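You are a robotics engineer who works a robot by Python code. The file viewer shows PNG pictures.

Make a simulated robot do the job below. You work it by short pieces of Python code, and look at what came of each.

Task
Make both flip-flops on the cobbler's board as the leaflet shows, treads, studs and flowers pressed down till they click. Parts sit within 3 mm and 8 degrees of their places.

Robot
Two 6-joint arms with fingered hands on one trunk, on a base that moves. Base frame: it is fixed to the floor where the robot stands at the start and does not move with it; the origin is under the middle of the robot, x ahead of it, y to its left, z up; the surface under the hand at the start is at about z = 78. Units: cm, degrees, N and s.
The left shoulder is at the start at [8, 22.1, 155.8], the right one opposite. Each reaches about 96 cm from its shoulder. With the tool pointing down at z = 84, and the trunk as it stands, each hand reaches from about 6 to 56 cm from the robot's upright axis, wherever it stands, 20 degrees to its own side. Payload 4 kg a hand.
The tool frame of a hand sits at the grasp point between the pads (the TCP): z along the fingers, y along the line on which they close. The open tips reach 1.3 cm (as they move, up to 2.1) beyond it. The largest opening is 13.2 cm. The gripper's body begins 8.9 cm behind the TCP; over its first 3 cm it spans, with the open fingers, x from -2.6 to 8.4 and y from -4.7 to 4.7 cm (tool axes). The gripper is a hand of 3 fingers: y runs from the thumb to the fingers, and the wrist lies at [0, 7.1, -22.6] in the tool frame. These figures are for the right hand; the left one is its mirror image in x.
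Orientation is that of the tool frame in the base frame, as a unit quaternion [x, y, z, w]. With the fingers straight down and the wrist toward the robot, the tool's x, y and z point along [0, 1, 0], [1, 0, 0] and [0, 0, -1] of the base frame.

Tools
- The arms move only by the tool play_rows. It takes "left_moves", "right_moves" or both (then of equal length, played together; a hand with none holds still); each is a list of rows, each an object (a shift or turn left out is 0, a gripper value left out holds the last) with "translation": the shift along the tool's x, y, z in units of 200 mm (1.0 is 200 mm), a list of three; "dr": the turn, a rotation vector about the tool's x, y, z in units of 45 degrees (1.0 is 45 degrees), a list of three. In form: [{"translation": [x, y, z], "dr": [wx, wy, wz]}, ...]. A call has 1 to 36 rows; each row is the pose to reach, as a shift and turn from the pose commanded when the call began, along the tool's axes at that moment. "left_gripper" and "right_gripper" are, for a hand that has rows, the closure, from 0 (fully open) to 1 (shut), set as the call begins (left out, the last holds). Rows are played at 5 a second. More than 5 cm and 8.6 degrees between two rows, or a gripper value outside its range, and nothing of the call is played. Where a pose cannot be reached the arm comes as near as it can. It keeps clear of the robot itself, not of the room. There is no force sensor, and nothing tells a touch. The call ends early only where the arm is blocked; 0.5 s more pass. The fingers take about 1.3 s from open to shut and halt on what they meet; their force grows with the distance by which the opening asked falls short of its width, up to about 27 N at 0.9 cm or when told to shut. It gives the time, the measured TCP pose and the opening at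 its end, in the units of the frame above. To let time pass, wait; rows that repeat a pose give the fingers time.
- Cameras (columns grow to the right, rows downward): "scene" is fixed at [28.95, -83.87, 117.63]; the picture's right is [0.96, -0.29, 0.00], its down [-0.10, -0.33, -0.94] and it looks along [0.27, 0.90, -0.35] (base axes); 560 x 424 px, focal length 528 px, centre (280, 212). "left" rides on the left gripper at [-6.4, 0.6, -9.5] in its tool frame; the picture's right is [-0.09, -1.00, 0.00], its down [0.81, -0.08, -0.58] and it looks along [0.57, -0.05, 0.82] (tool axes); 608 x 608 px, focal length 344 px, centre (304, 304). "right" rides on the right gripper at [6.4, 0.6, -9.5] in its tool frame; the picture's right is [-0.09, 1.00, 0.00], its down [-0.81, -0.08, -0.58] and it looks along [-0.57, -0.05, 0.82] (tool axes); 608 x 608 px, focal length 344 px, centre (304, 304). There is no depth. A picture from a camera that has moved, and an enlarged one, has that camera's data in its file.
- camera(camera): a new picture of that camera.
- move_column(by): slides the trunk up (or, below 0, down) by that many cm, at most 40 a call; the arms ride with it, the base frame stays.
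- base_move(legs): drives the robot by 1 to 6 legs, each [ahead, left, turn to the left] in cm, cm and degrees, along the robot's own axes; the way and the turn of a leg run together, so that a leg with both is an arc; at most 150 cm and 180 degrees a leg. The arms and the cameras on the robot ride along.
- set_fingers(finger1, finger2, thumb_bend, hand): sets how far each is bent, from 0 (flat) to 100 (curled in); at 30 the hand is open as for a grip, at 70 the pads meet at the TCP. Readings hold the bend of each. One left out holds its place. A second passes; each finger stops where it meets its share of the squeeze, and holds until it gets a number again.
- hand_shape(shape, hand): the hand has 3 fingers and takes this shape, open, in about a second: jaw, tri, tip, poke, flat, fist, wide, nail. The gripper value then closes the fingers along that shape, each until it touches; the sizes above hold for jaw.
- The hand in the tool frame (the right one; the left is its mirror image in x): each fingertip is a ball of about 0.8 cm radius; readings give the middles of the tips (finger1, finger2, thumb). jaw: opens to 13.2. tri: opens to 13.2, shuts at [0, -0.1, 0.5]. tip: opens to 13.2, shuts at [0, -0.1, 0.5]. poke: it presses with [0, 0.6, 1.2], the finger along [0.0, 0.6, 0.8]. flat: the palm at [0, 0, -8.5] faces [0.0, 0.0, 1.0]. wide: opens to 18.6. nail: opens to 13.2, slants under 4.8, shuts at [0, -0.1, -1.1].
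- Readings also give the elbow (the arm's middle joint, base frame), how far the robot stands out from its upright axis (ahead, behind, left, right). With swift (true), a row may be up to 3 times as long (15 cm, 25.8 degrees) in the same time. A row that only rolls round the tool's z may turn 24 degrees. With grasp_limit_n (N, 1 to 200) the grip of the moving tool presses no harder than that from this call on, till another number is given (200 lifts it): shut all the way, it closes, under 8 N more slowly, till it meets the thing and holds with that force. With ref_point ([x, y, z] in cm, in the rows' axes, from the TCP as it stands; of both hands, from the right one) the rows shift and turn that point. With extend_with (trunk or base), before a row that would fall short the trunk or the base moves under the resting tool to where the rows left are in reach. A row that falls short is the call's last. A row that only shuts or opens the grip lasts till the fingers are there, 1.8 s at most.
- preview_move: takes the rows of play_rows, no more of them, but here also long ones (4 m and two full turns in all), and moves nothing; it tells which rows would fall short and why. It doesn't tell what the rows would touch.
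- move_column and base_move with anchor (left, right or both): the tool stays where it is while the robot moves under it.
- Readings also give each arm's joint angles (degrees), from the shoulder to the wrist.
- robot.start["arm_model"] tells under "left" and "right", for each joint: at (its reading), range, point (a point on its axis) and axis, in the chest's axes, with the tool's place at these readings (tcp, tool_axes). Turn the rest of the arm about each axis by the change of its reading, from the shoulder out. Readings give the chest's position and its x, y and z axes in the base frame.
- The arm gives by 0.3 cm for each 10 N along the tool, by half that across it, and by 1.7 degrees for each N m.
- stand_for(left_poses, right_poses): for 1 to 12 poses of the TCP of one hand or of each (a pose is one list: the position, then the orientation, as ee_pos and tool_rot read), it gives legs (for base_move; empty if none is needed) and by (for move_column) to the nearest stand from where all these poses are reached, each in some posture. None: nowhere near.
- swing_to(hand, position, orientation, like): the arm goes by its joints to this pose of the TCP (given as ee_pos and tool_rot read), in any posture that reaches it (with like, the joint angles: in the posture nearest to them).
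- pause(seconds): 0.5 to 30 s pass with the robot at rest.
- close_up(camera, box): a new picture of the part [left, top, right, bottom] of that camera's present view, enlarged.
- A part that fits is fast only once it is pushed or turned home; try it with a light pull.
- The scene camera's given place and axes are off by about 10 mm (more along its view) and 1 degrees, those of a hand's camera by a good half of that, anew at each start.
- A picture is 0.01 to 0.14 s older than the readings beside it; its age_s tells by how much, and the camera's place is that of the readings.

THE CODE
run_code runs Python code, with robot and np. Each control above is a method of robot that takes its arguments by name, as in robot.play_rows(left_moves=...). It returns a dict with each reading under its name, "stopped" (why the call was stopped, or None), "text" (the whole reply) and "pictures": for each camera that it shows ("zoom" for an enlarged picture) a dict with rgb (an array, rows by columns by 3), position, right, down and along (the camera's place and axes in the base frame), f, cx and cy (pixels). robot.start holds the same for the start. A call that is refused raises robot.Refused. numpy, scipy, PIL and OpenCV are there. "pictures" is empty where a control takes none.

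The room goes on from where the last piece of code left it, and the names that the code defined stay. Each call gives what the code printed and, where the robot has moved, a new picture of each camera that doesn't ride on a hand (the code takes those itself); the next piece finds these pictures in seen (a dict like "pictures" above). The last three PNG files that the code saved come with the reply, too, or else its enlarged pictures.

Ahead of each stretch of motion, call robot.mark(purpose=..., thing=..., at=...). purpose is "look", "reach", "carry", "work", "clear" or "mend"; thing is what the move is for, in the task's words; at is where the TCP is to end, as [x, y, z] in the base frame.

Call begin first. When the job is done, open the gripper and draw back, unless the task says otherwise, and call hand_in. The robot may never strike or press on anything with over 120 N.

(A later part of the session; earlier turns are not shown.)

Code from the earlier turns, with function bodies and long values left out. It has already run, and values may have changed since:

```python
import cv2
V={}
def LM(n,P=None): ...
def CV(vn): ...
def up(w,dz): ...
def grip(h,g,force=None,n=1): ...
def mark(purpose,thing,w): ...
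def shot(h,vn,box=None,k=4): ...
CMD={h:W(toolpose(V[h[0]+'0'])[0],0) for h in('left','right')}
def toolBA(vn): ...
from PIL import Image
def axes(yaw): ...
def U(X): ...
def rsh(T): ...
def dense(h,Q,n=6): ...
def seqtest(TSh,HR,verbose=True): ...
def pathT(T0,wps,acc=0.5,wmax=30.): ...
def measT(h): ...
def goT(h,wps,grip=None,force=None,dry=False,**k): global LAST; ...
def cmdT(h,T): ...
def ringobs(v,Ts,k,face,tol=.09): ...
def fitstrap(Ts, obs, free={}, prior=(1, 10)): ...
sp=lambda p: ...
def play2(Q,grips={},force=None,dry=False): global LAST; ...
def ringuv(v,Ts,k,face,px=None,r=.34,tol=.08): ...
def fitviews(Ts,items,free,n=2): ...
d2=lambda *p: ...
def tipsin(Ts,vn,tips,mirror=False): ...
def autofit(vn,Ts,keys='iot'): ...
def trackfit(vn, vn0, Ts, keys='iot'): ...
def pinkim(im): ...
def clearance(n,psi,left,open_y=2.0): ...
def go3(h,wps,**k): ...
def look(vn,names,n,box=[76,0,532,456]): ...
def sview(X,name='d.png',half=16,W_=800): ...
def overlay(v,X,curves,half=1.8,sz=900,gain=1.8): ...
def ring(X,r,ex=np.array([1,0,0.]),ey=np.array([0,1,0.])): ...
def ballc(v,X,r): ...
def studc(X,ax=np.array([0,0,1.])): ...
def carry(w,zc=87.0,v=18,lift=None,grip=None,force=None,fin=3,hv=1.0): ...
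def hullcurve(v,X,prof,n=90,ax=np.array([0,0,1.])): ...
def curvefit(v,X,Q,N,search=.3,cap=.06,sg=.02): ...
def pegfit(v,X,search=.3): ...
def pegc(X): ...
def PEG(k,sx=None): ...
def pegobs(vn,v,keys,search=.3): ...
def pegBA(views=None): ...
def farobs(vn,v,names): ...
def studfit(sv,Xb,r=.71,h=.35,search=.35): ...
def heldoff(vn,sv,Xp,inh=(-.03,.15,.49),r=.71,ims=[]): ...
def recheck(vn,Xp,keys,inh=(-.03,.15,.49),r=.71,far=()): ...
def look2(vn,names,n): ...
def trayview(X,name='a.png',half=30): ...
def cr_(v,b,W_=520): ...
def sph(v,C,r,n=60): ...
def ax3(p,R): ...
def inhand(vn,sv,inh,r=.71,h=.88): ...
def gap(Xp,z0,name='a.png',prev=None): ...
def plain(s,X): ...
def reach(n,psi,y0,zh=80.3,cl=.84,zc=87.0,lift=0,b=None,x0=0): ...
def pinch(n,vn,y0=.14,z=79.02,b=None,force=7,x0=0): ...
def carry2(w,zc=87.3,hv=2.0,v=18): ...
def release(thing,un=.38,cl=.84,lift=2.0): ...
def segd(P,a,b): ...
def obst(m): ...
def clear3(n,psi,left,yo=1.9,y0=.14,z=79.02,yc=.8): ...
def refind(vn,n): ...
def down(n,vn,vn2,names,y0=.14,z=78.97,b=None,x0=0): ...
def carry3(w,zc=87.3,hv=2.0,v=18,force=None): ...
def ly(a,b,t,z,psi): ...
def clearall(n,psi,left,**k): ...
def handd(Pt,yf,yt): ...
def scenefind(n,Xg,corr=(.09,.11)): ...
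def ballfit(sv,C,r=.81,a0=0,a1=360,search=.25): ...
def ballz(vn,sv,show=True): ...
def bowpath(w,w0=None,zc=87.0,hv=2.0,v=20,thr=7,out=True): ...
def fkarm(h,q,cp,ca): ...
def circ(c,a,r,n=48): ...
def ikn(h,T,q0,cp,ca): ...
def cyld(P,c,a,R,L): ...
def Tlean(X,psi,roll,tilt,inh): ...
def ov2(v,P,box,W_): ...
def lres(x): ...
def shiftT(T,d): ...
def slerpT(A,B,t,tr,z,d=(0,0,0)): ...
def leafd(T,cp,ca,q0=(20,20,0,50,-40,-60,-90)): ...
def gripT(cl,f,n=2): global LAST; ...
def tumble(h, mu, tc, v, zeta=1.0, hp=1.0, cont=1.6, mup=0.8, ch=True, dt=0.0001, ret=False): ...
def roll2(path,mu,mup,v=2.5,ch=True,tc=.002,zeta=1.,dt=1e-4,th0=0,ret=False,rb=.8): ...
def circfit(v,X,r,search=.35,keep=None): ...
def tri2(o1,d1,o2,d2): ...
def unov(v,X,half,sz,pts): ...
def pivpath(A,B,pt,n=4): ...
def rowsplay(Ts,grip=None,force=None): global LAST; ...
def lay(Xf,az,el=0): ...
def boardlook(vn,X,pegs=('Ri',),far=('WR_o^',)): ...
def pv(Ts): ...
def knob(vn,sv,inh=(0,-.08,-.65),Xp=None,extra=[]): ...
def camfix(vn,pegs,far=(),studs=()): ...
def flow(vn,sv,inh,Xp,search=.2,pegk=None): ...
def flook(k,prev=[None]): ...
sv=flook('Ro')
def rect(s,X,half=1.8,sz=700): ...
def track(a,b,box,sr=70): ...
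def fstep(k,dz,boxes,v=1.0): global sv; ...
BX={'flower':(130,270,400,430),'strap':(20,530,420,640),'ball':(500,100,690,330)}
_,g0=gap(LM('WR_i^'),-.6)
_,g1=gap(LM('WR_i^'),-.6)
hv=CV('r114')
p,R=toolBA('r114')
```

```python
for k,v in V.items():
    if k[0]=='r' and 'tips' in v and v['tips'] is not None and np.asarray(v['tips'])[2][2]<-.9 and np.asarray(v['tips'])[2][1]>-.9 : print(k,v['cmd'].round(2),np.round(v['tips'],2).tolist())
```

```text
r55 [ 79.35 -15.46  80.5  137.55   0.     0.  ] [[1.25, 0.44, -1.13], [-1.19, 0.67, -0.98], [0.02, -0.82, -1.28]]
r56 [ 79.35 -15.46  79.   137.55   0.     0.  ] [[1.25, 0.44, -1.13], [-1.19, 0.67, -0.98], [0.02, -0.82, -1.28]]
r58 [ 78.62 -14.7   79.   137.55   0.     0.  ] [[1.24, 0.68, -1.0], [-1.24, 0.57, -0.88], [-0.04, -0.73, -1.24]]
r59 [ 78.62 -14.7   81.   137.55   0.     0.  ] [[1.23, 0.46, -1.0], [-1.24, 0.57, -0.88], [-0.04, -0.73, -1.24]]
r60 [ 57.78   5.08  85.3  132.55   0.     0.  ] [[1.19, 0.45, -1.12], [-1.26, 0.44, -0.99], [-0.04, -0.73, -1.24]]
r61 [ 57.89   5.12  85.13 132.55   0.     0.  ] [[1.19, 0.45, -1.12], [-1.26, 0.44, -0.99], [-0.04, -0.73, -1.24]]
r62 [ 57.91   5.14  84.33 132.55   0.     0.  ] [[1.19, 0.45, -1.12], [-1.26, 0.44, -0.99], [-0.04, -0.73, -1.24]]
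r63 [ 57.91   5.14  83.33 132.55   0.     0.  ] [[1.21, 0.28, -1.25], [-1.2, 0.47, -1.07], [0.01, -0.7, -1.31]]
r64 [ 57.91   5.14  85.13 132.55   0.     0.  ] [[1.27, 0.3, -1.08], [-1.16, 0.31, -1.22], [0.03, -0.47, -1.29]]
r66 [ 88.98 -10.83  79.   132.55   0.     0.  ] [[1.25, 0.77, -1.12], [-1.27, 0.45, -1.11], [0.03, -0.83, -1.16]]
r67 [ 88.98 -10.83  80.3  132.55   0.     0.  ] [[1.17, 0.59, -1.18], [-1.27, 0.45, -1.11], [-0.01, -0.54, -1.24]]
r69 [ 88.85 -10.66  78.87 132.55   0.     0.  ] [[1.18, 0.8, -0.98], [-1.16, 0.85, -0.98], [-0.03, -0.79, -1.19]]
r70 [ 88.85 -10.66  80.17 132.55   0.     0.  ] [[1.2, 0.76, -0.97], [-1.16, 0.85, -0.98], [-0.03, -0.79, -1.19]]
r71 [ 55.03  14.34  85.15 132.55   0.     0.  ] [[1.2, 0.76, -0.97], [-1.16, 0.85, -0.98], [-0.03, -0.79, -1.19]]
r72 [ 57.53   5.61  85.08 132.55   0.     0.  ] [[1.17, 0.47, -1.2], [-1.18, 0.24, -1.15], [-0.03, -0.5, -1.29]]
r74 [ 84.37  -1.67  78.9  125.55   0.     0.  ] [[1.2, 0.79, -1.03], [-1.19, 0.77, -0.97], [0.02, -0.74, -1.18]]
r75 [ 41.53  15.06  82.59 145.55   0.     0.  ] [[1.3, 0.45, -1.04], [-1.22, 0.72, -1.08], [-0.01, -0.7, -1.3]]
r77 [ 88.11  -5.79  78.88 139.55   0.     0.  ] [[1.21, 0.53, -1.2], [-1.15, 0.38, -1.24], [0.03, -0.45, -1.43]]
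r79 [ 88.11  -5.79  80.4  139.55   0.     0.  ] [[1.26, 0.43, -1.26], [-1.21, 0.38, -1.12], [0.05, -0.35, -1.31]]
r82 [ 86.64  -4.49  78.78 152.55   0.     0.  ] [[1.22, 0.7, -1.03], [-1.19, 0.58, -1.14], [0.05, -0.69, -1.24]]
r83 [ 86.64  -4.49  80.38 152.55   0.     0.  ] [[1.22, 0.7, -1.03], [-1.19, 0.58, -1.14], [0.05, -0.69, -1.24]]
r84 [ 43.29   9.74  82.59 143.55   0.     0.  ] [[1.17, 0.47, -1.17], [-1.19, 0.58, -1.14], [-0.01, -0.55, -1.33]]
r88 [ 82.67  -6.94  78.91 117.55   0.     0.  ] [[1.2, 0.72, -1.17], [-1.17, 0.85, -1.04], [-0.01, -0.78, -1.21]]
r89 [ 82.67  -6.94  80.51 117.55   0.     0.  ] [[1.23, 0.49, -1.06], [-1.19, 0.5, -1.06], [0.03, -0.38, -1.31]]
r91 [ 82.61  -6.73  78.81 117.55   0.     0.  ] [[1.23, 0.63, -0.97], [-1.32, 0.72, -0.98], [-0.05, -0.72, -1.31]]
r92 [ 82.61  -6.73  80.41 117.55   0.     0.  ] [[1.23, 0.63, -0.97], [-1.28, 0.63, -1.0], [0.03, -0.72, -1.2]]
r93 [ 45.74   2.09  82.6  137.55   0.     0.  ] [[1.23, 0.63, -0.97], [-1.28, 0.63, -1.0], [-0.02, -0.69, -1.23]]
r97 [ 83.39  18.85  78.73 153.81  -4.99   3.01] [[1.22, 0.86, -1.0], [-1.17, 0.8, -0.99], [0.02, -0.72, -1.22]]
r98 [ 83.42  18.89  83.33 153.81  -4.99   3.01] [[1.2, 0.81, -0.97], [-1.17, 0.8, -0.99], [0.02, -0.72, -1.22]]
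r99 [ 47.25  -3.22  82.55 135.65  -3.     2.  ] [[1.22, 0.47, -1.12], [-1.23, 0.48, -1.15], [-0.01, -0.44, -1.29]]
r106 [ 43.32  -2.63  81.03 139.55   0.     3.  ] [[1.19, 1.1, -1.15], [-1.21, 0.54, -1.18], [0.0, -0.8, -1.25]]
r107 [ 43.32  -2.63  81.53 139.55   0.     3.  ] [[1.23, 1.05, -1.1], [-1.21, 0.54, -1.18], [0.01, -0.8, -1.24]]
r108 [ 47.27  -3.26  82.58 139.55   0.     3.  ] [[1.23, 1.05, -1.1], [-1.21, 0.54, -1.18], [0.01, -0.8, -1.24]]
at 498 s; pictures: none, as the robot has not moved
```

```python
w=CMD['right'].copy(); mark('work','yellow flower',up(w,1.55))
go3('right',[(up(w,.55),1.5)]); grip('right',.78,7); go3('right',[(up(w,1.6),4)])
fstep('Ro',0,BX)
```

```text
5 rows every row is in reach (4, 'el')
right t 499.2 stop None meas-cmd [ 0.08 -0.    0.13] [-0.11 -0.03 -0.01] open 1.28 [[1.18, 1.5, -1.08], [-1.2, 1.54, -1.12], [-0.02, -1.5, -1.19]] [2.3, -28.5, 0.0, 108.4, -39.0, -90.2, -73.9]
right t 500.4 stop None meas [ 54.85  -0.27  84.75 117.66   0.     0.  ] -cmd [0.1  0.01 0.12 0.11 0.   0.  ] open 2.77 tips [[1.14, 2.27, -1.11], [-1.14, 2.21, -0.97], [0.0, -2.38, -1.2]] q [2.5, -28.4, 0.0, 108.3, -38.9, -90.1, -74.1] chest z 151.88
4 rows every row is in reach (4, 'el')
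right t 501.7 stop None meas-cmd [ 0.12 -0.03 -0.02] [0.   0.   0.11] open 2.81 [[1.19, 2.23, -1.12], [-1.14, 2.21, -0.97], [0.0, -2.38, -1.2]] [2.4, -28.9, 0.0, 110.4, -38.9, -91.4, -75.0]
cmd z 85.68 meas-cmd -0.02 flower [-0.036  0.116] q0.65 | strap [-0.093  0.033] q0.98 | ball [-0.36   0.386] q0.28
at 502 s; pictures: scene, d.png, a.png
```

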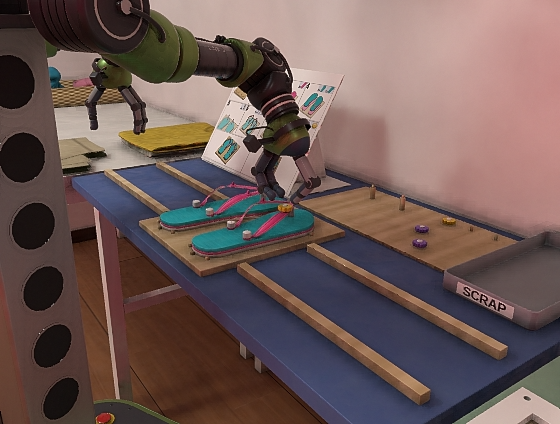

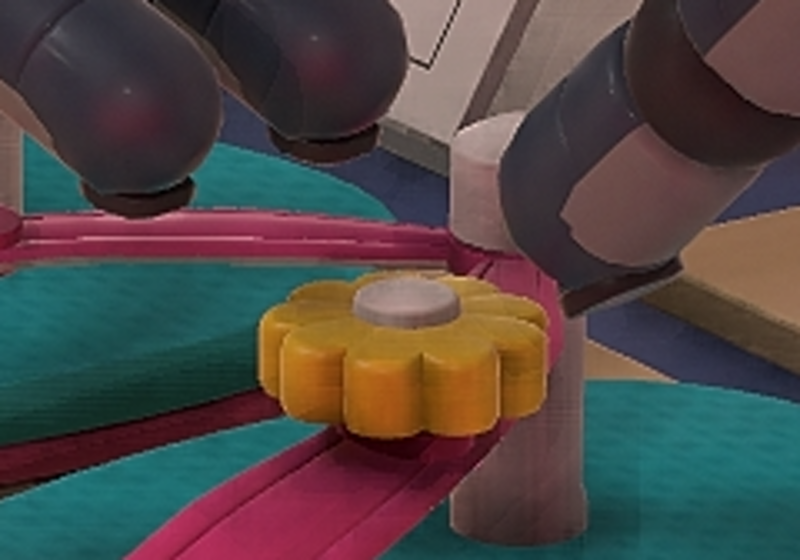

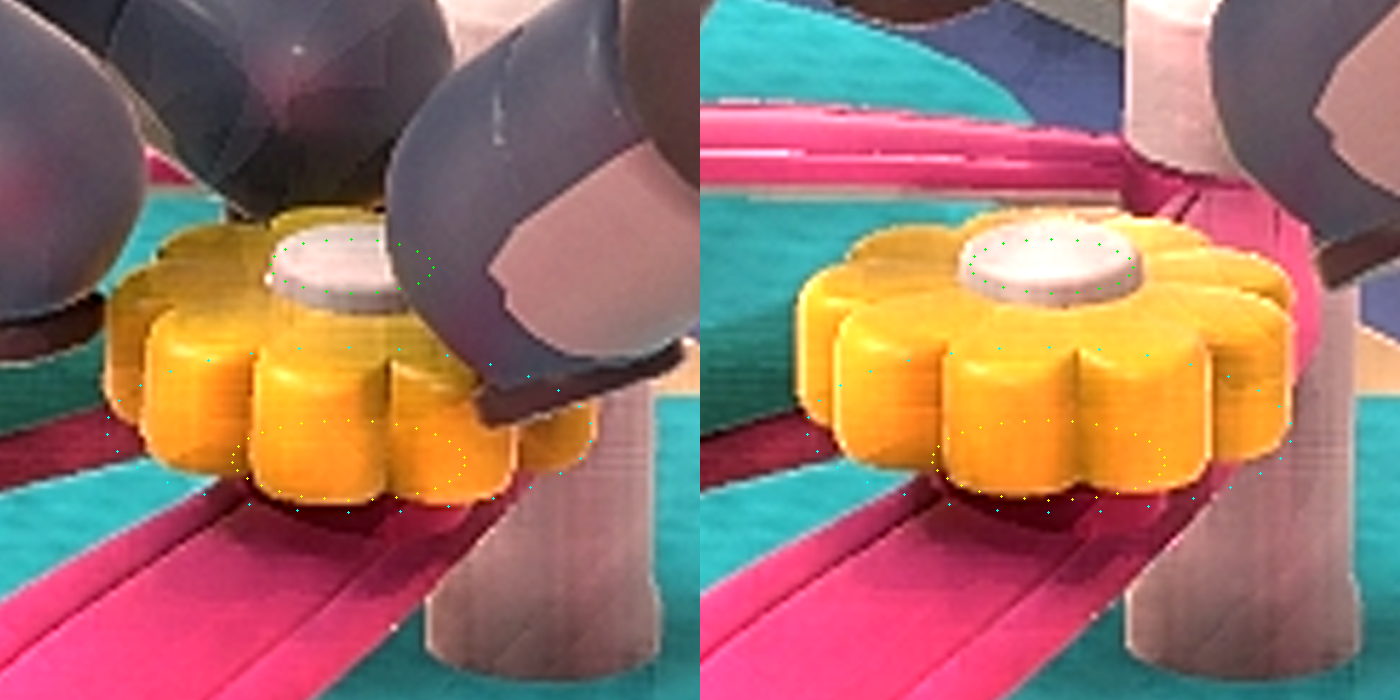

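```python
shot('right','r115'); camfix('r115',(),('fp2','fy2'),('WR_i^',))
Xk,ik3=knob('r115',sv,(0,-.08,.25),PEG('Ro'))
F0=rect(sv,PEG('Ro')); print(CMD['right'])
```

```text
r115 cam-derived pose - cmd [ 0.1  -0.03  0.16  0.01 -0.06 -0.01]
fp2 [ 0.06 -0.04  0.03]; fy2 [ 0.09 -0.03  0.05]; WR_i^ [-0.    0.04  0.01]; SX [ 0.   -0.1  -0.02  0.32  0.05 -0.03 -0.02 -0.56] bad []
bias [ 0.09 -0.03  0.09] CAMD [-0.01 -0.01 -0.07]
knob in tool [ 0.03 -0.14  0.  ] miss 0.41 TCP z 85.77 knob z 85.77 ('knob-peg', array([-0.01, -0.04,  0.88]), 'in tool axes', array([ 0.02, -0.03, -0.88]))
[ 54.751  -0.278  85.68  117.55    0.      0.   ]
at 502 s; pictures: c.png, a.png
```

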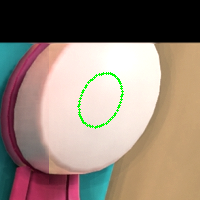

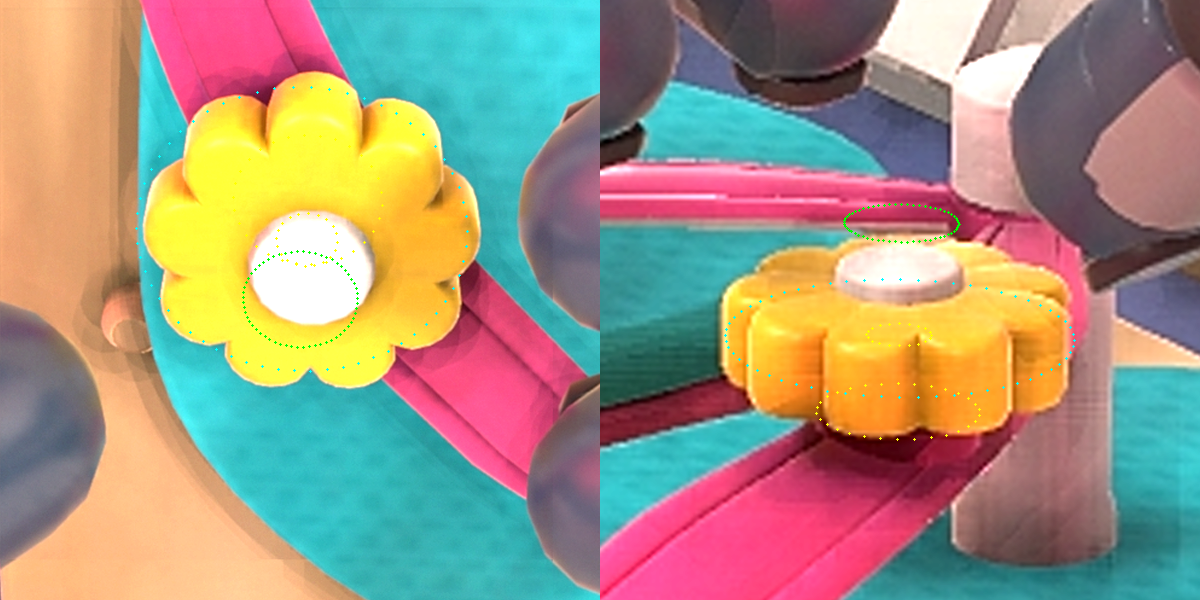

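```python
w=CMD['right'].copy(); ex,ey=axes(w[3]); w1=w.copy(); w1[:3]+=.2*ey; w1[2]=85.6; w2=w1.copy(); w2[2]=84.72
mark('work','yellow flower',w2)
go3('right',[(w1,.35),(w2,1.5)],grip=1.0,force=15)
BX={'flower':(130,330,500,490),'strap':(20,530,420,640)}
fstep('Ro',0,BX)
```

```text
9 rows every row is in reach (4, 'el')
right t 504.5 stop None meas-cmd [ 0.12 -0.07  0.43] [-0.08 -0.14  0.11] open 0.0 [[1.17, 0.32, -1.12], [-1.28, 0.32, -1.22], [-0.04, -0.31, -1.35]] [1.9, -28.5, 0.0, 108.8, -38.9, -90.8, -73.8]
cmd z 84.72 meas-cmd 0.43 flower [0.021 0.083] q0.68 | strap [0.005 0.028] q0.98
at 506 s; pictures: scene, d.png, a.png
```

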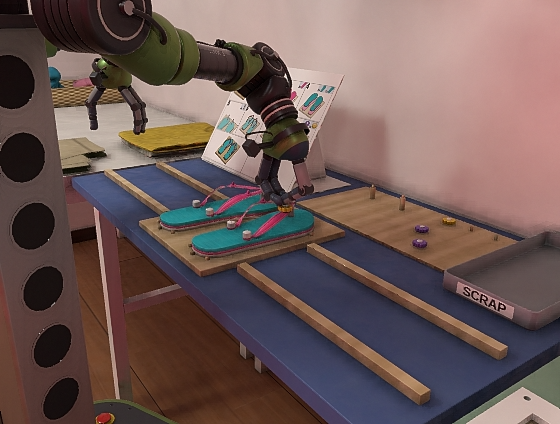

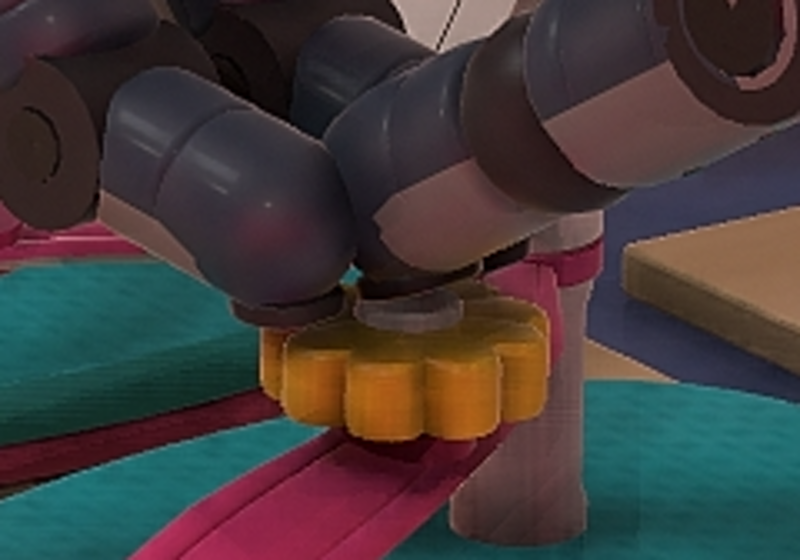

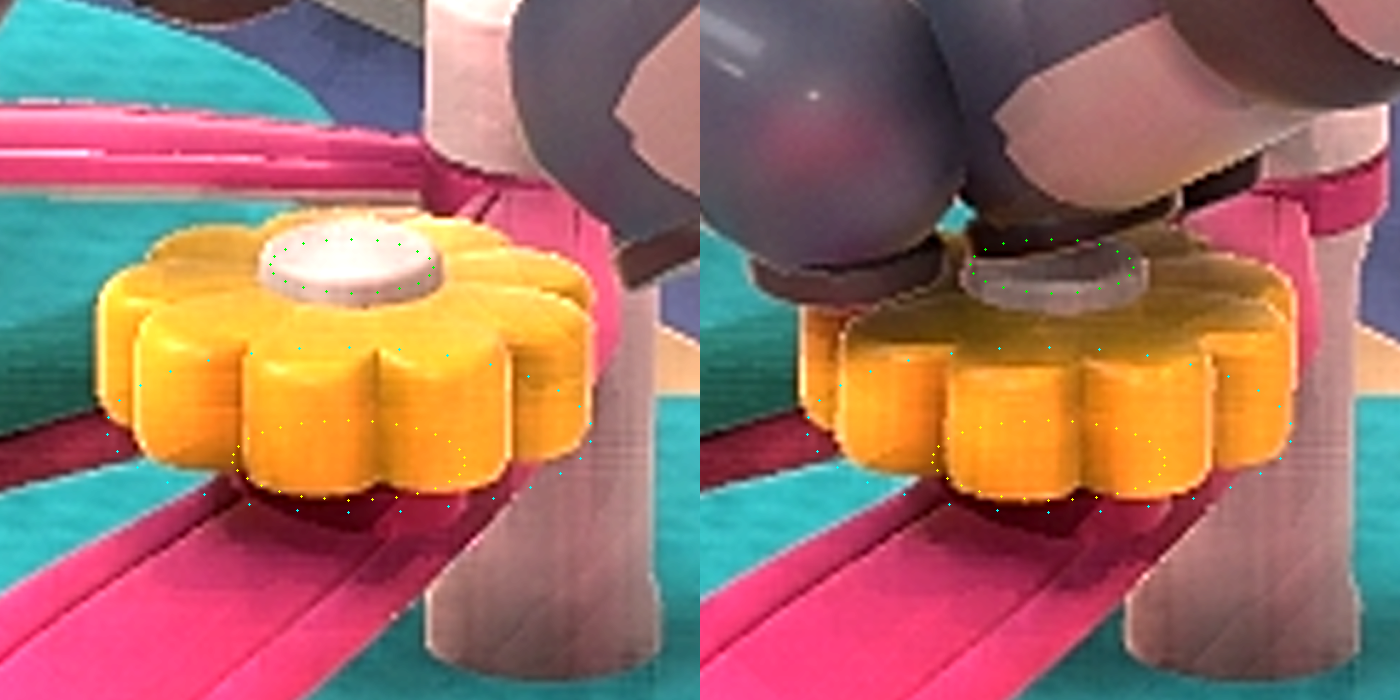

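```python
BX={'flower':(130,400,510,515),'strap':(20,530,420,640)}
F0=rect(sv,PEG('Ro'))
fstep('Ro',-.25,BX)
_,g1=gap(LM('WR_i^'),-.6); Image.fromarray(np.hstack([g0,g1])).save('c.png')
```

```text
4 rows every row is in reach (4, 'el')
right t 509.0 stop None meas-cmd [0.07 0.   0.35] [-0.08 -0.14  0.11] open 0.0 [[1.17, 0.32, -1.12], [-1.28, 0.32, -1.22], [0.04, -0.22, -1.54]] [2.0, -28.4, 0.0, 108.5, -38.9, -90.5, -73.7]
cmd z 84.47 meas-cmd 0.35 flower [-0.01   0.006] q0.98 | strap [0. 0.] q1.00
at 509 s; pictures: scene, a.png, d.png, c.png
```

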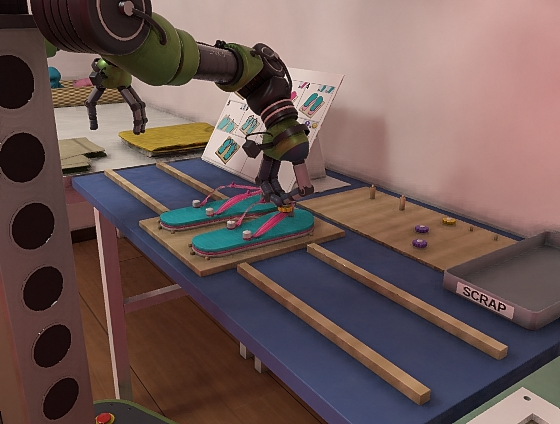

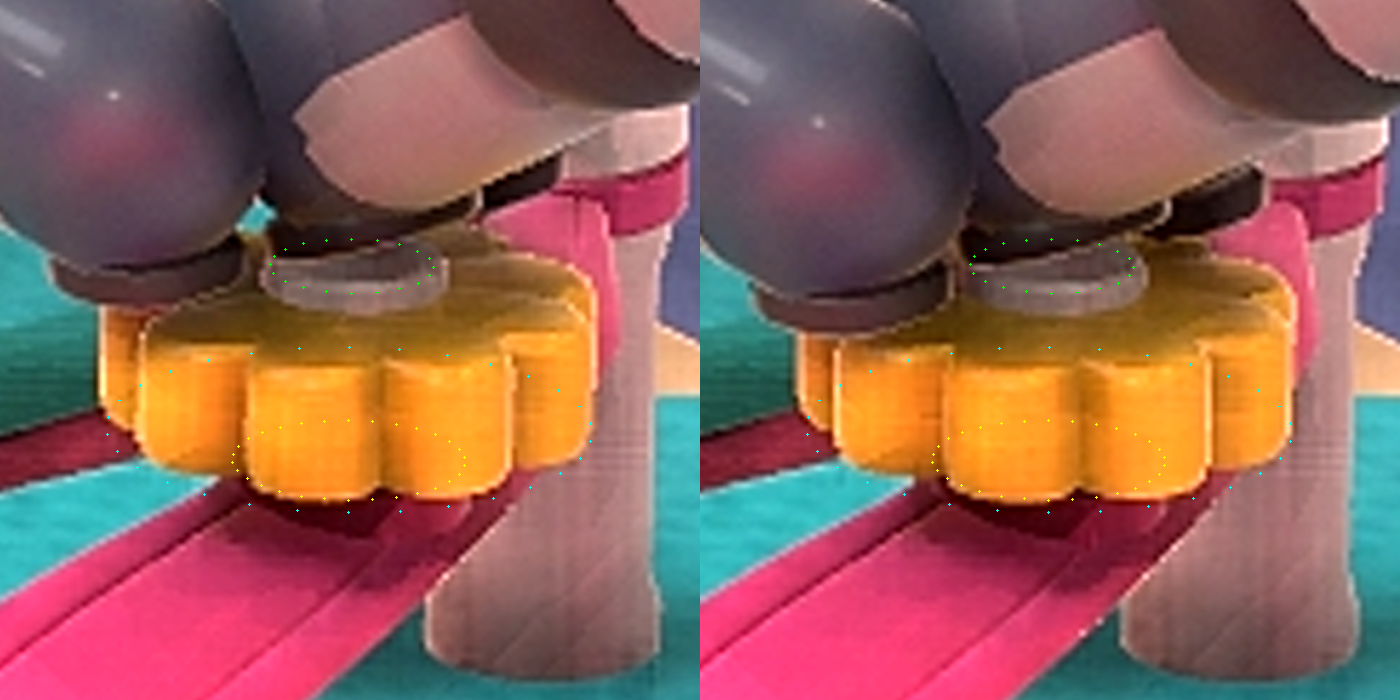

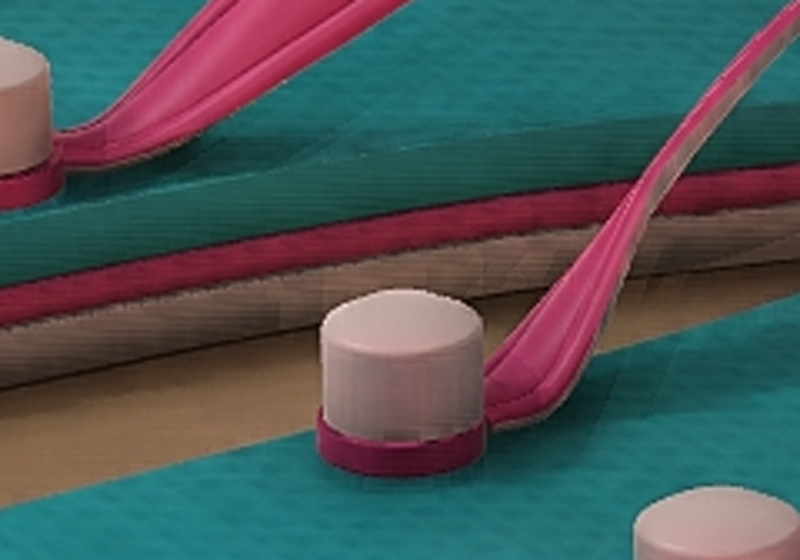

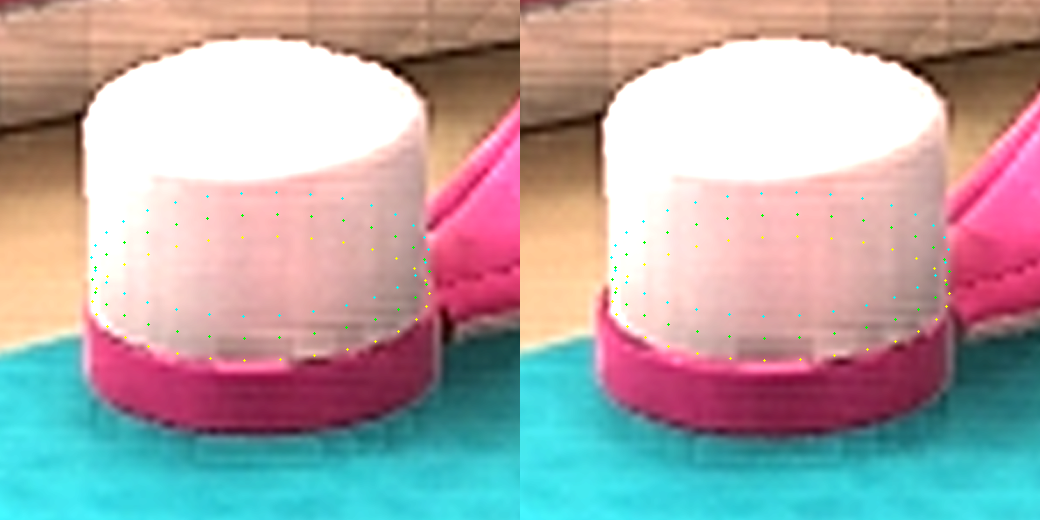

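```python
fstep('Ro',-.32,BX)
_,g1=gap(LM('WR_i^'),-.6); Image.fromarray(np.hstack([g0,g1])).save('c.png')
```

```text
5 rows every row is in reach (4, 'el')
right t 510.3 stop None meas-cmd [0.07 0.02 0.63] [-0.06 -0.25 -0.12] open 0.0 [[1.17, 0.32, -1.12], [-1.28, 0.32, -1.22], [0.01, 0.01, -1.55]] [1.9, -28.3, 0.0, 108.3, -38.9, -90.4, -73.5]
cmd z 84.15 meas-cmd 0.63 flower [-0.01   0.006] q0.98 | strap [-0.005  0.   ] q1.00
at 510 s; pictures: scene, a.png, d.png, c.png
```

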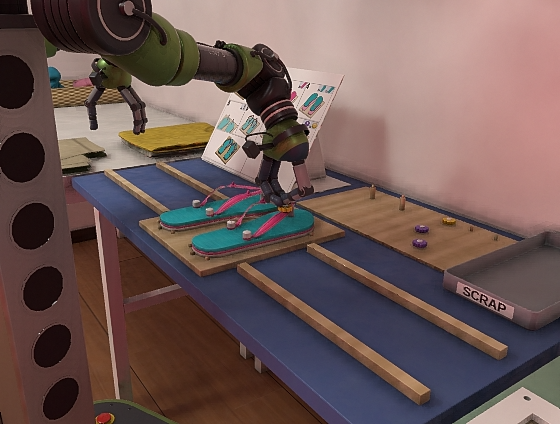

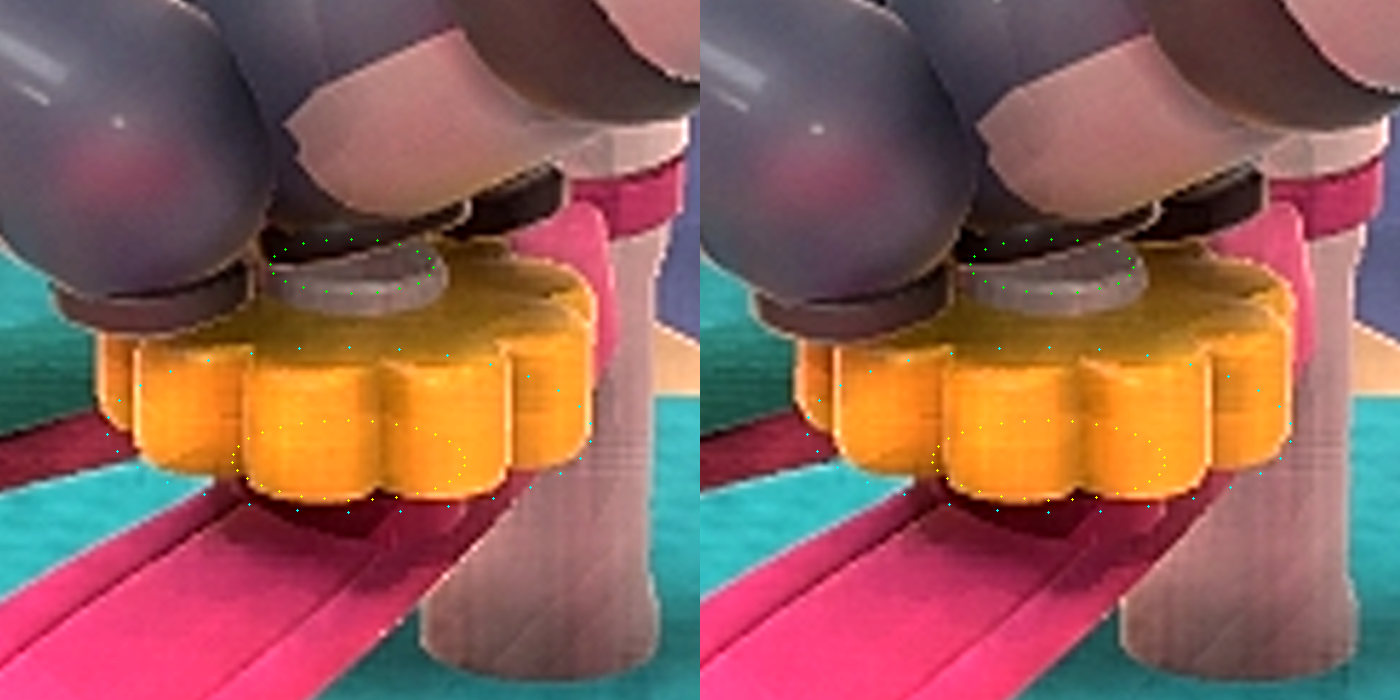

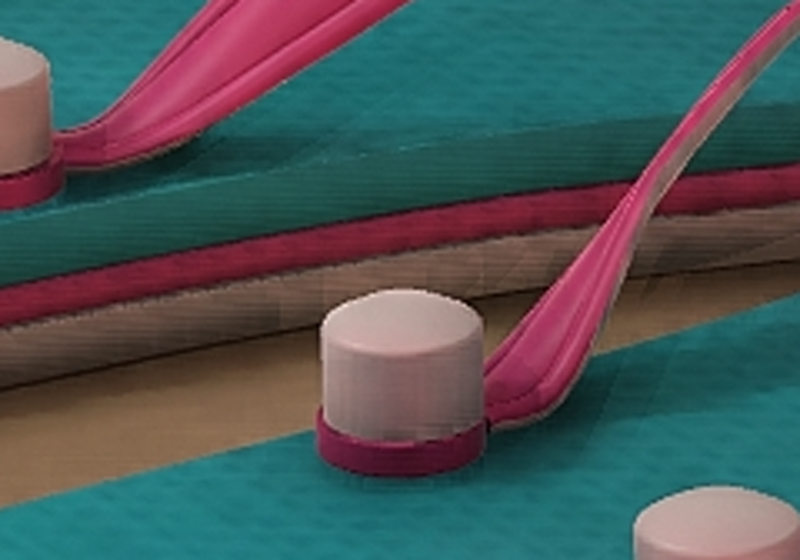

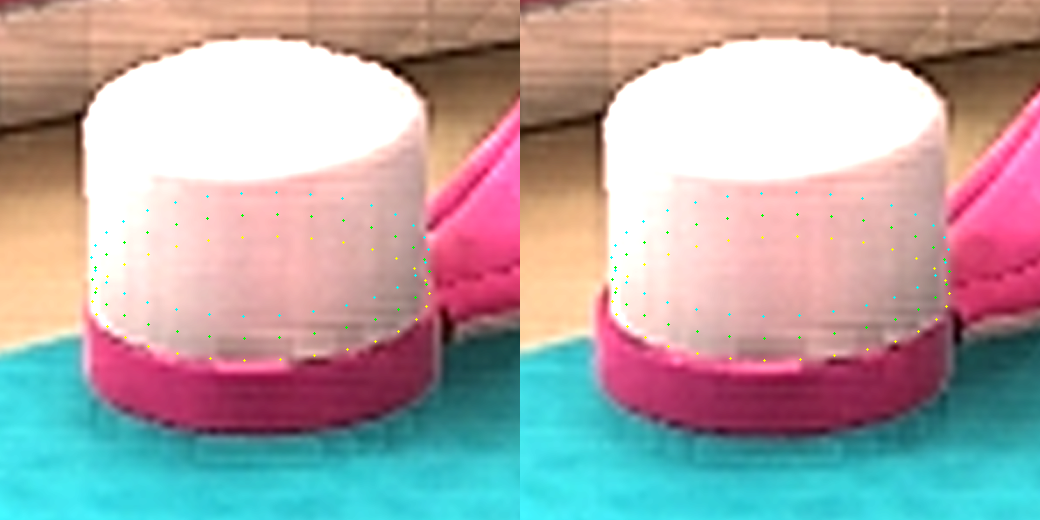

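```python
w=CMD['right'].copy(); ex,ey=axes(w[3]); w1=w.copy(); w1[2]=85.5; w2=w1.copy(); w2[:3]-=.2*ey; w3=w2.copy(); w3[2]=84.68
mark('work','yellow flower',w3)
go3('right',[(w1,3)]); go3('right',[(w2,.4),(w3,2.5)],grip=.78,force=7)
grip('right',1.0,2,2)
fstep('Ro',0,BX)
```

```text
5 rows every row is in reach (4, 'el')
right t 511.8 stop None meas-cmd [ 0.17 -0.18  0.05] [ 0.    0.   -0.01] open 0.0 [[1.22, 0.38, -1.1], [-1.23, 0.26, -1.04], [0.05, -0.24, -1.41]] [2.1, -28.6, 0.0, 109.9, -38.9, -91.3, -74.6]
7 rows every row is in reach (4, 'el')
right t 514.8 stop None meas-cmd [ 0.16 -0.14  0.  ] [ 0.    0.   -0.01] open 2.75 [[1.19, 2.11, -1.14], [-1.17, 2.2, -1.13], [-0.09, -2.28, -1.11]] [2.8, -28.5, 0.0, 108.3, -39.0, -89.8, -74.3]
right t 516.1 stop None meas [ 54.78  -0.41  84.94 117.54  -0.08   0.14] -cmd [ 0.03 -0.13  0.26 -0.01 -0.08  0.14] open 1.08 tips [[1.2, 1.42, -0.98], [-1.24, 1.56, -1.03], [0.01, -1.42, -1.25]] q [2.5, -28.5, 0.0, 108.6, -39.0, -90.2, -74.1] chest z 151.87
cmd z 84.68 meas-cmd 0.26 flower [-0.041 -0.011] q0.93 | strap [-0.051 -0.006] q0.99
at 516 s; pictures: scene, d.png, a.png
```

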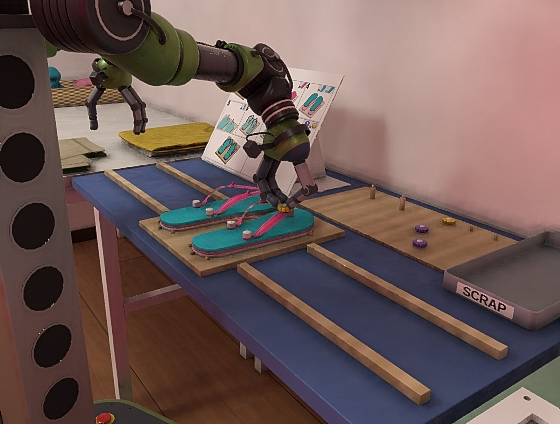

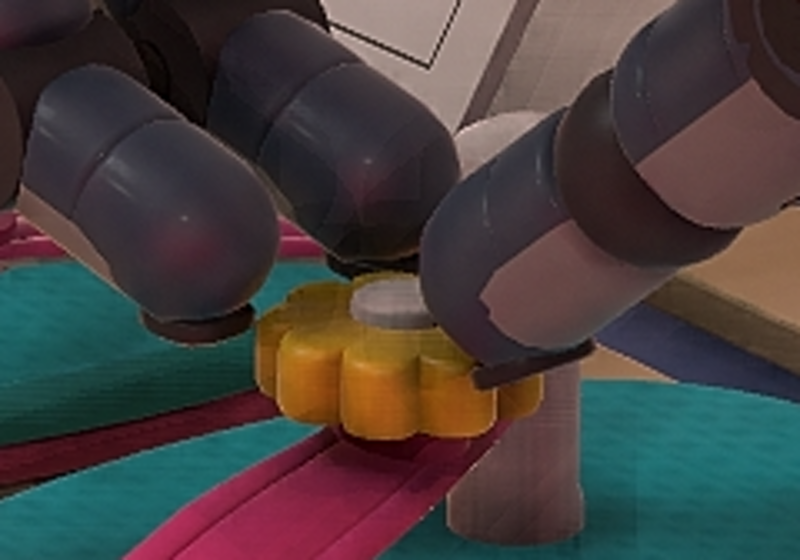

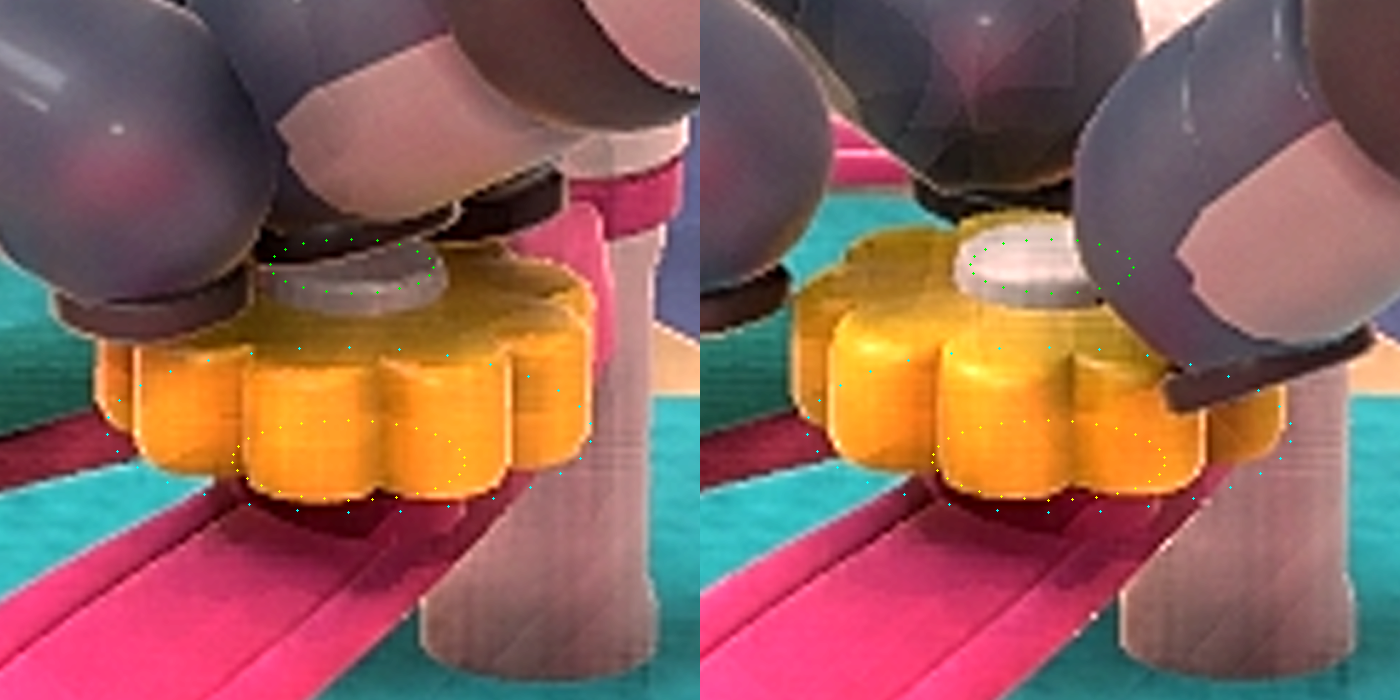

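```python
fstep('Ro',.42,BX,v=.8)
```

```text
6 rows every row is in reach (4, 'el')
right t 517.6 stop None meas-cmd [ 0.08 -0.07 -0.15] [-0.08 -0.14 -0.01] open 1.06 [[1.2, 1.42, -0.98], [-1.24, 1.56, -1.03], [0.01, -1.42, -1.25]] [2.6, -28.6, 0.0, 109.0, -39.0, -90.4, -74.4]
cmd z 85.10 meas-cmd -0.15 flower [-0.01  -0.105] q0.94 | strap [-0.01  -0.094] q0.98
at 518 s; pictures: scene, d.png, a.png
```

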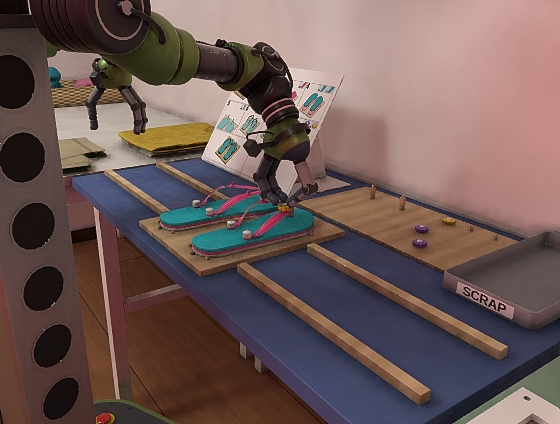

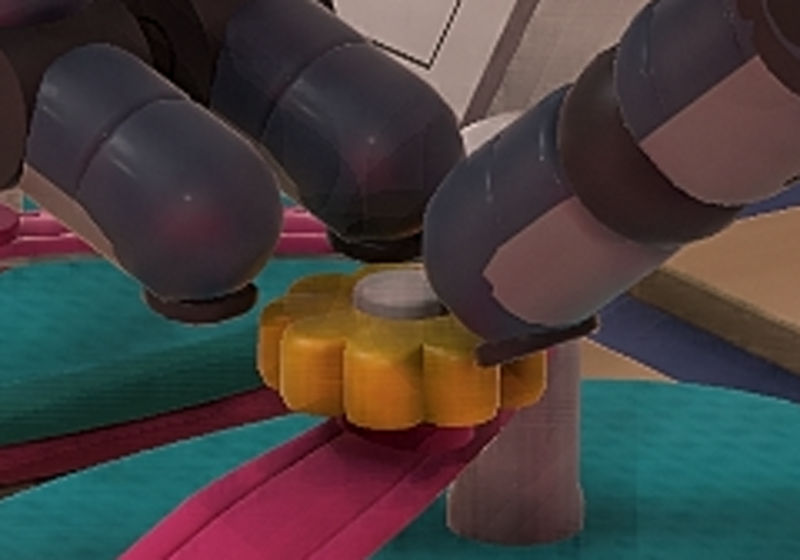

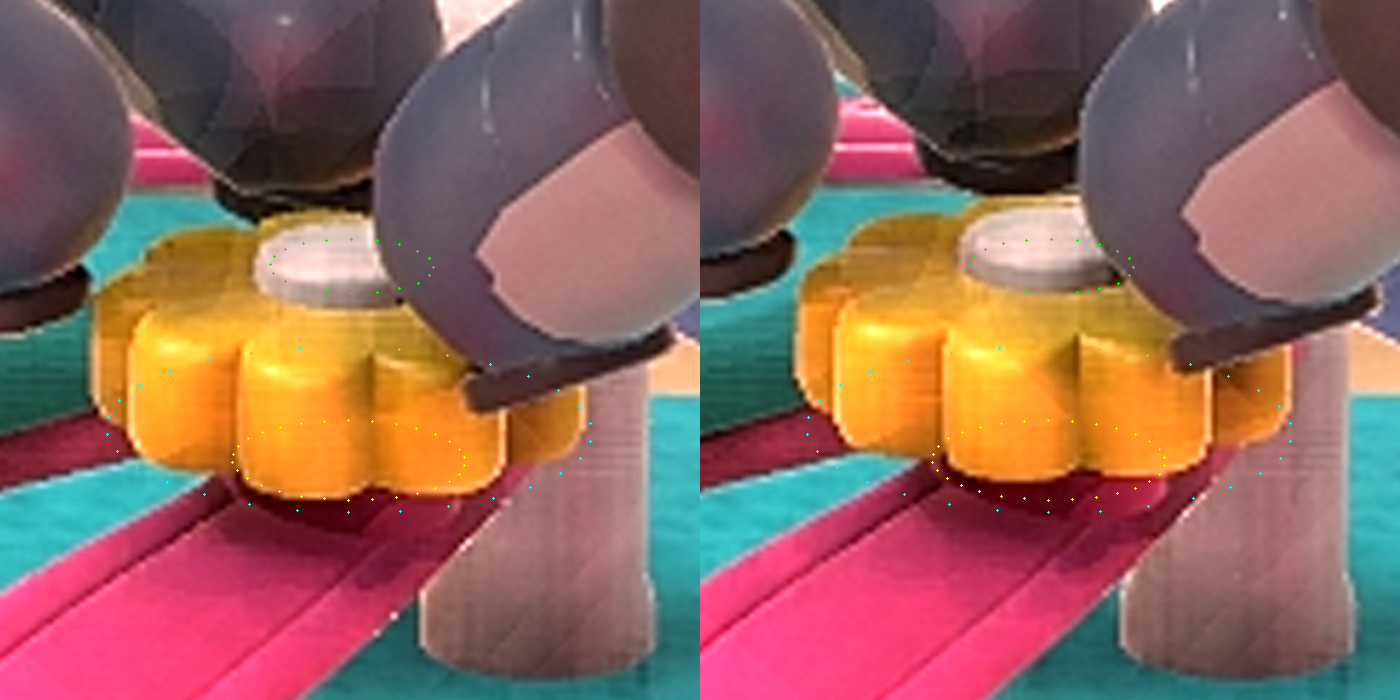

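```python
gA=[gap(LM(n),-.6)[1] for n in ('WR_o^','WR_i^')]
w=CMD['right'].copy(); mark('clear','yellow flower',up(w,1.5))
grip('right',.785,7); go3('right',[(up(w,1.5),5)])
fstep('Ro',0,BX)
gB=[gap(LM(n),-.6)[1] for n in ('WR_o^','WR_i^','WR_t^')]
Image.fromarray(np.vstack([np.hstack(gA+[gA[0]*0]),np.hstack(gB)])).save('c.png')
```

```text
right t 518.6 stop None meas [ 54.88  -0.42  85.19 117.54   0.     0.  ] -cmd [ 0.13 -0.14  0.09 -0.01  0.    0.  ] open 2.77 tips [[1.21, 2.17, -1.09], [-1.18, 2.24, -1.14], [-0.08, -2.24, -1.27]] q [2.7, -28.6, 0.0, 109.1, -39.0, -90.4, -74.6] chest z 151.88
4 rows every row is in reach (3, 'el')
right t 519.8 stop None meas-cmd [ 0.11 -0.13  0.08] [ 0.    0.   -0.01] open 2.78 [[1.21, 2.17, -1.09], [-1.18, 2.24, -1.14], [0.06, -2.41, -1.16]] [2.6, -29.3, 0.0, 112.1, -39.0, -92.3, -76.0]
cmd z 86.60 meas-cmd 0.08 flower [ 0.005 -0.044] q0.97 | strap [-0.005 -0.028] q0.99
at 520 s; pictures: scene, a.png, d.png, c.png
```

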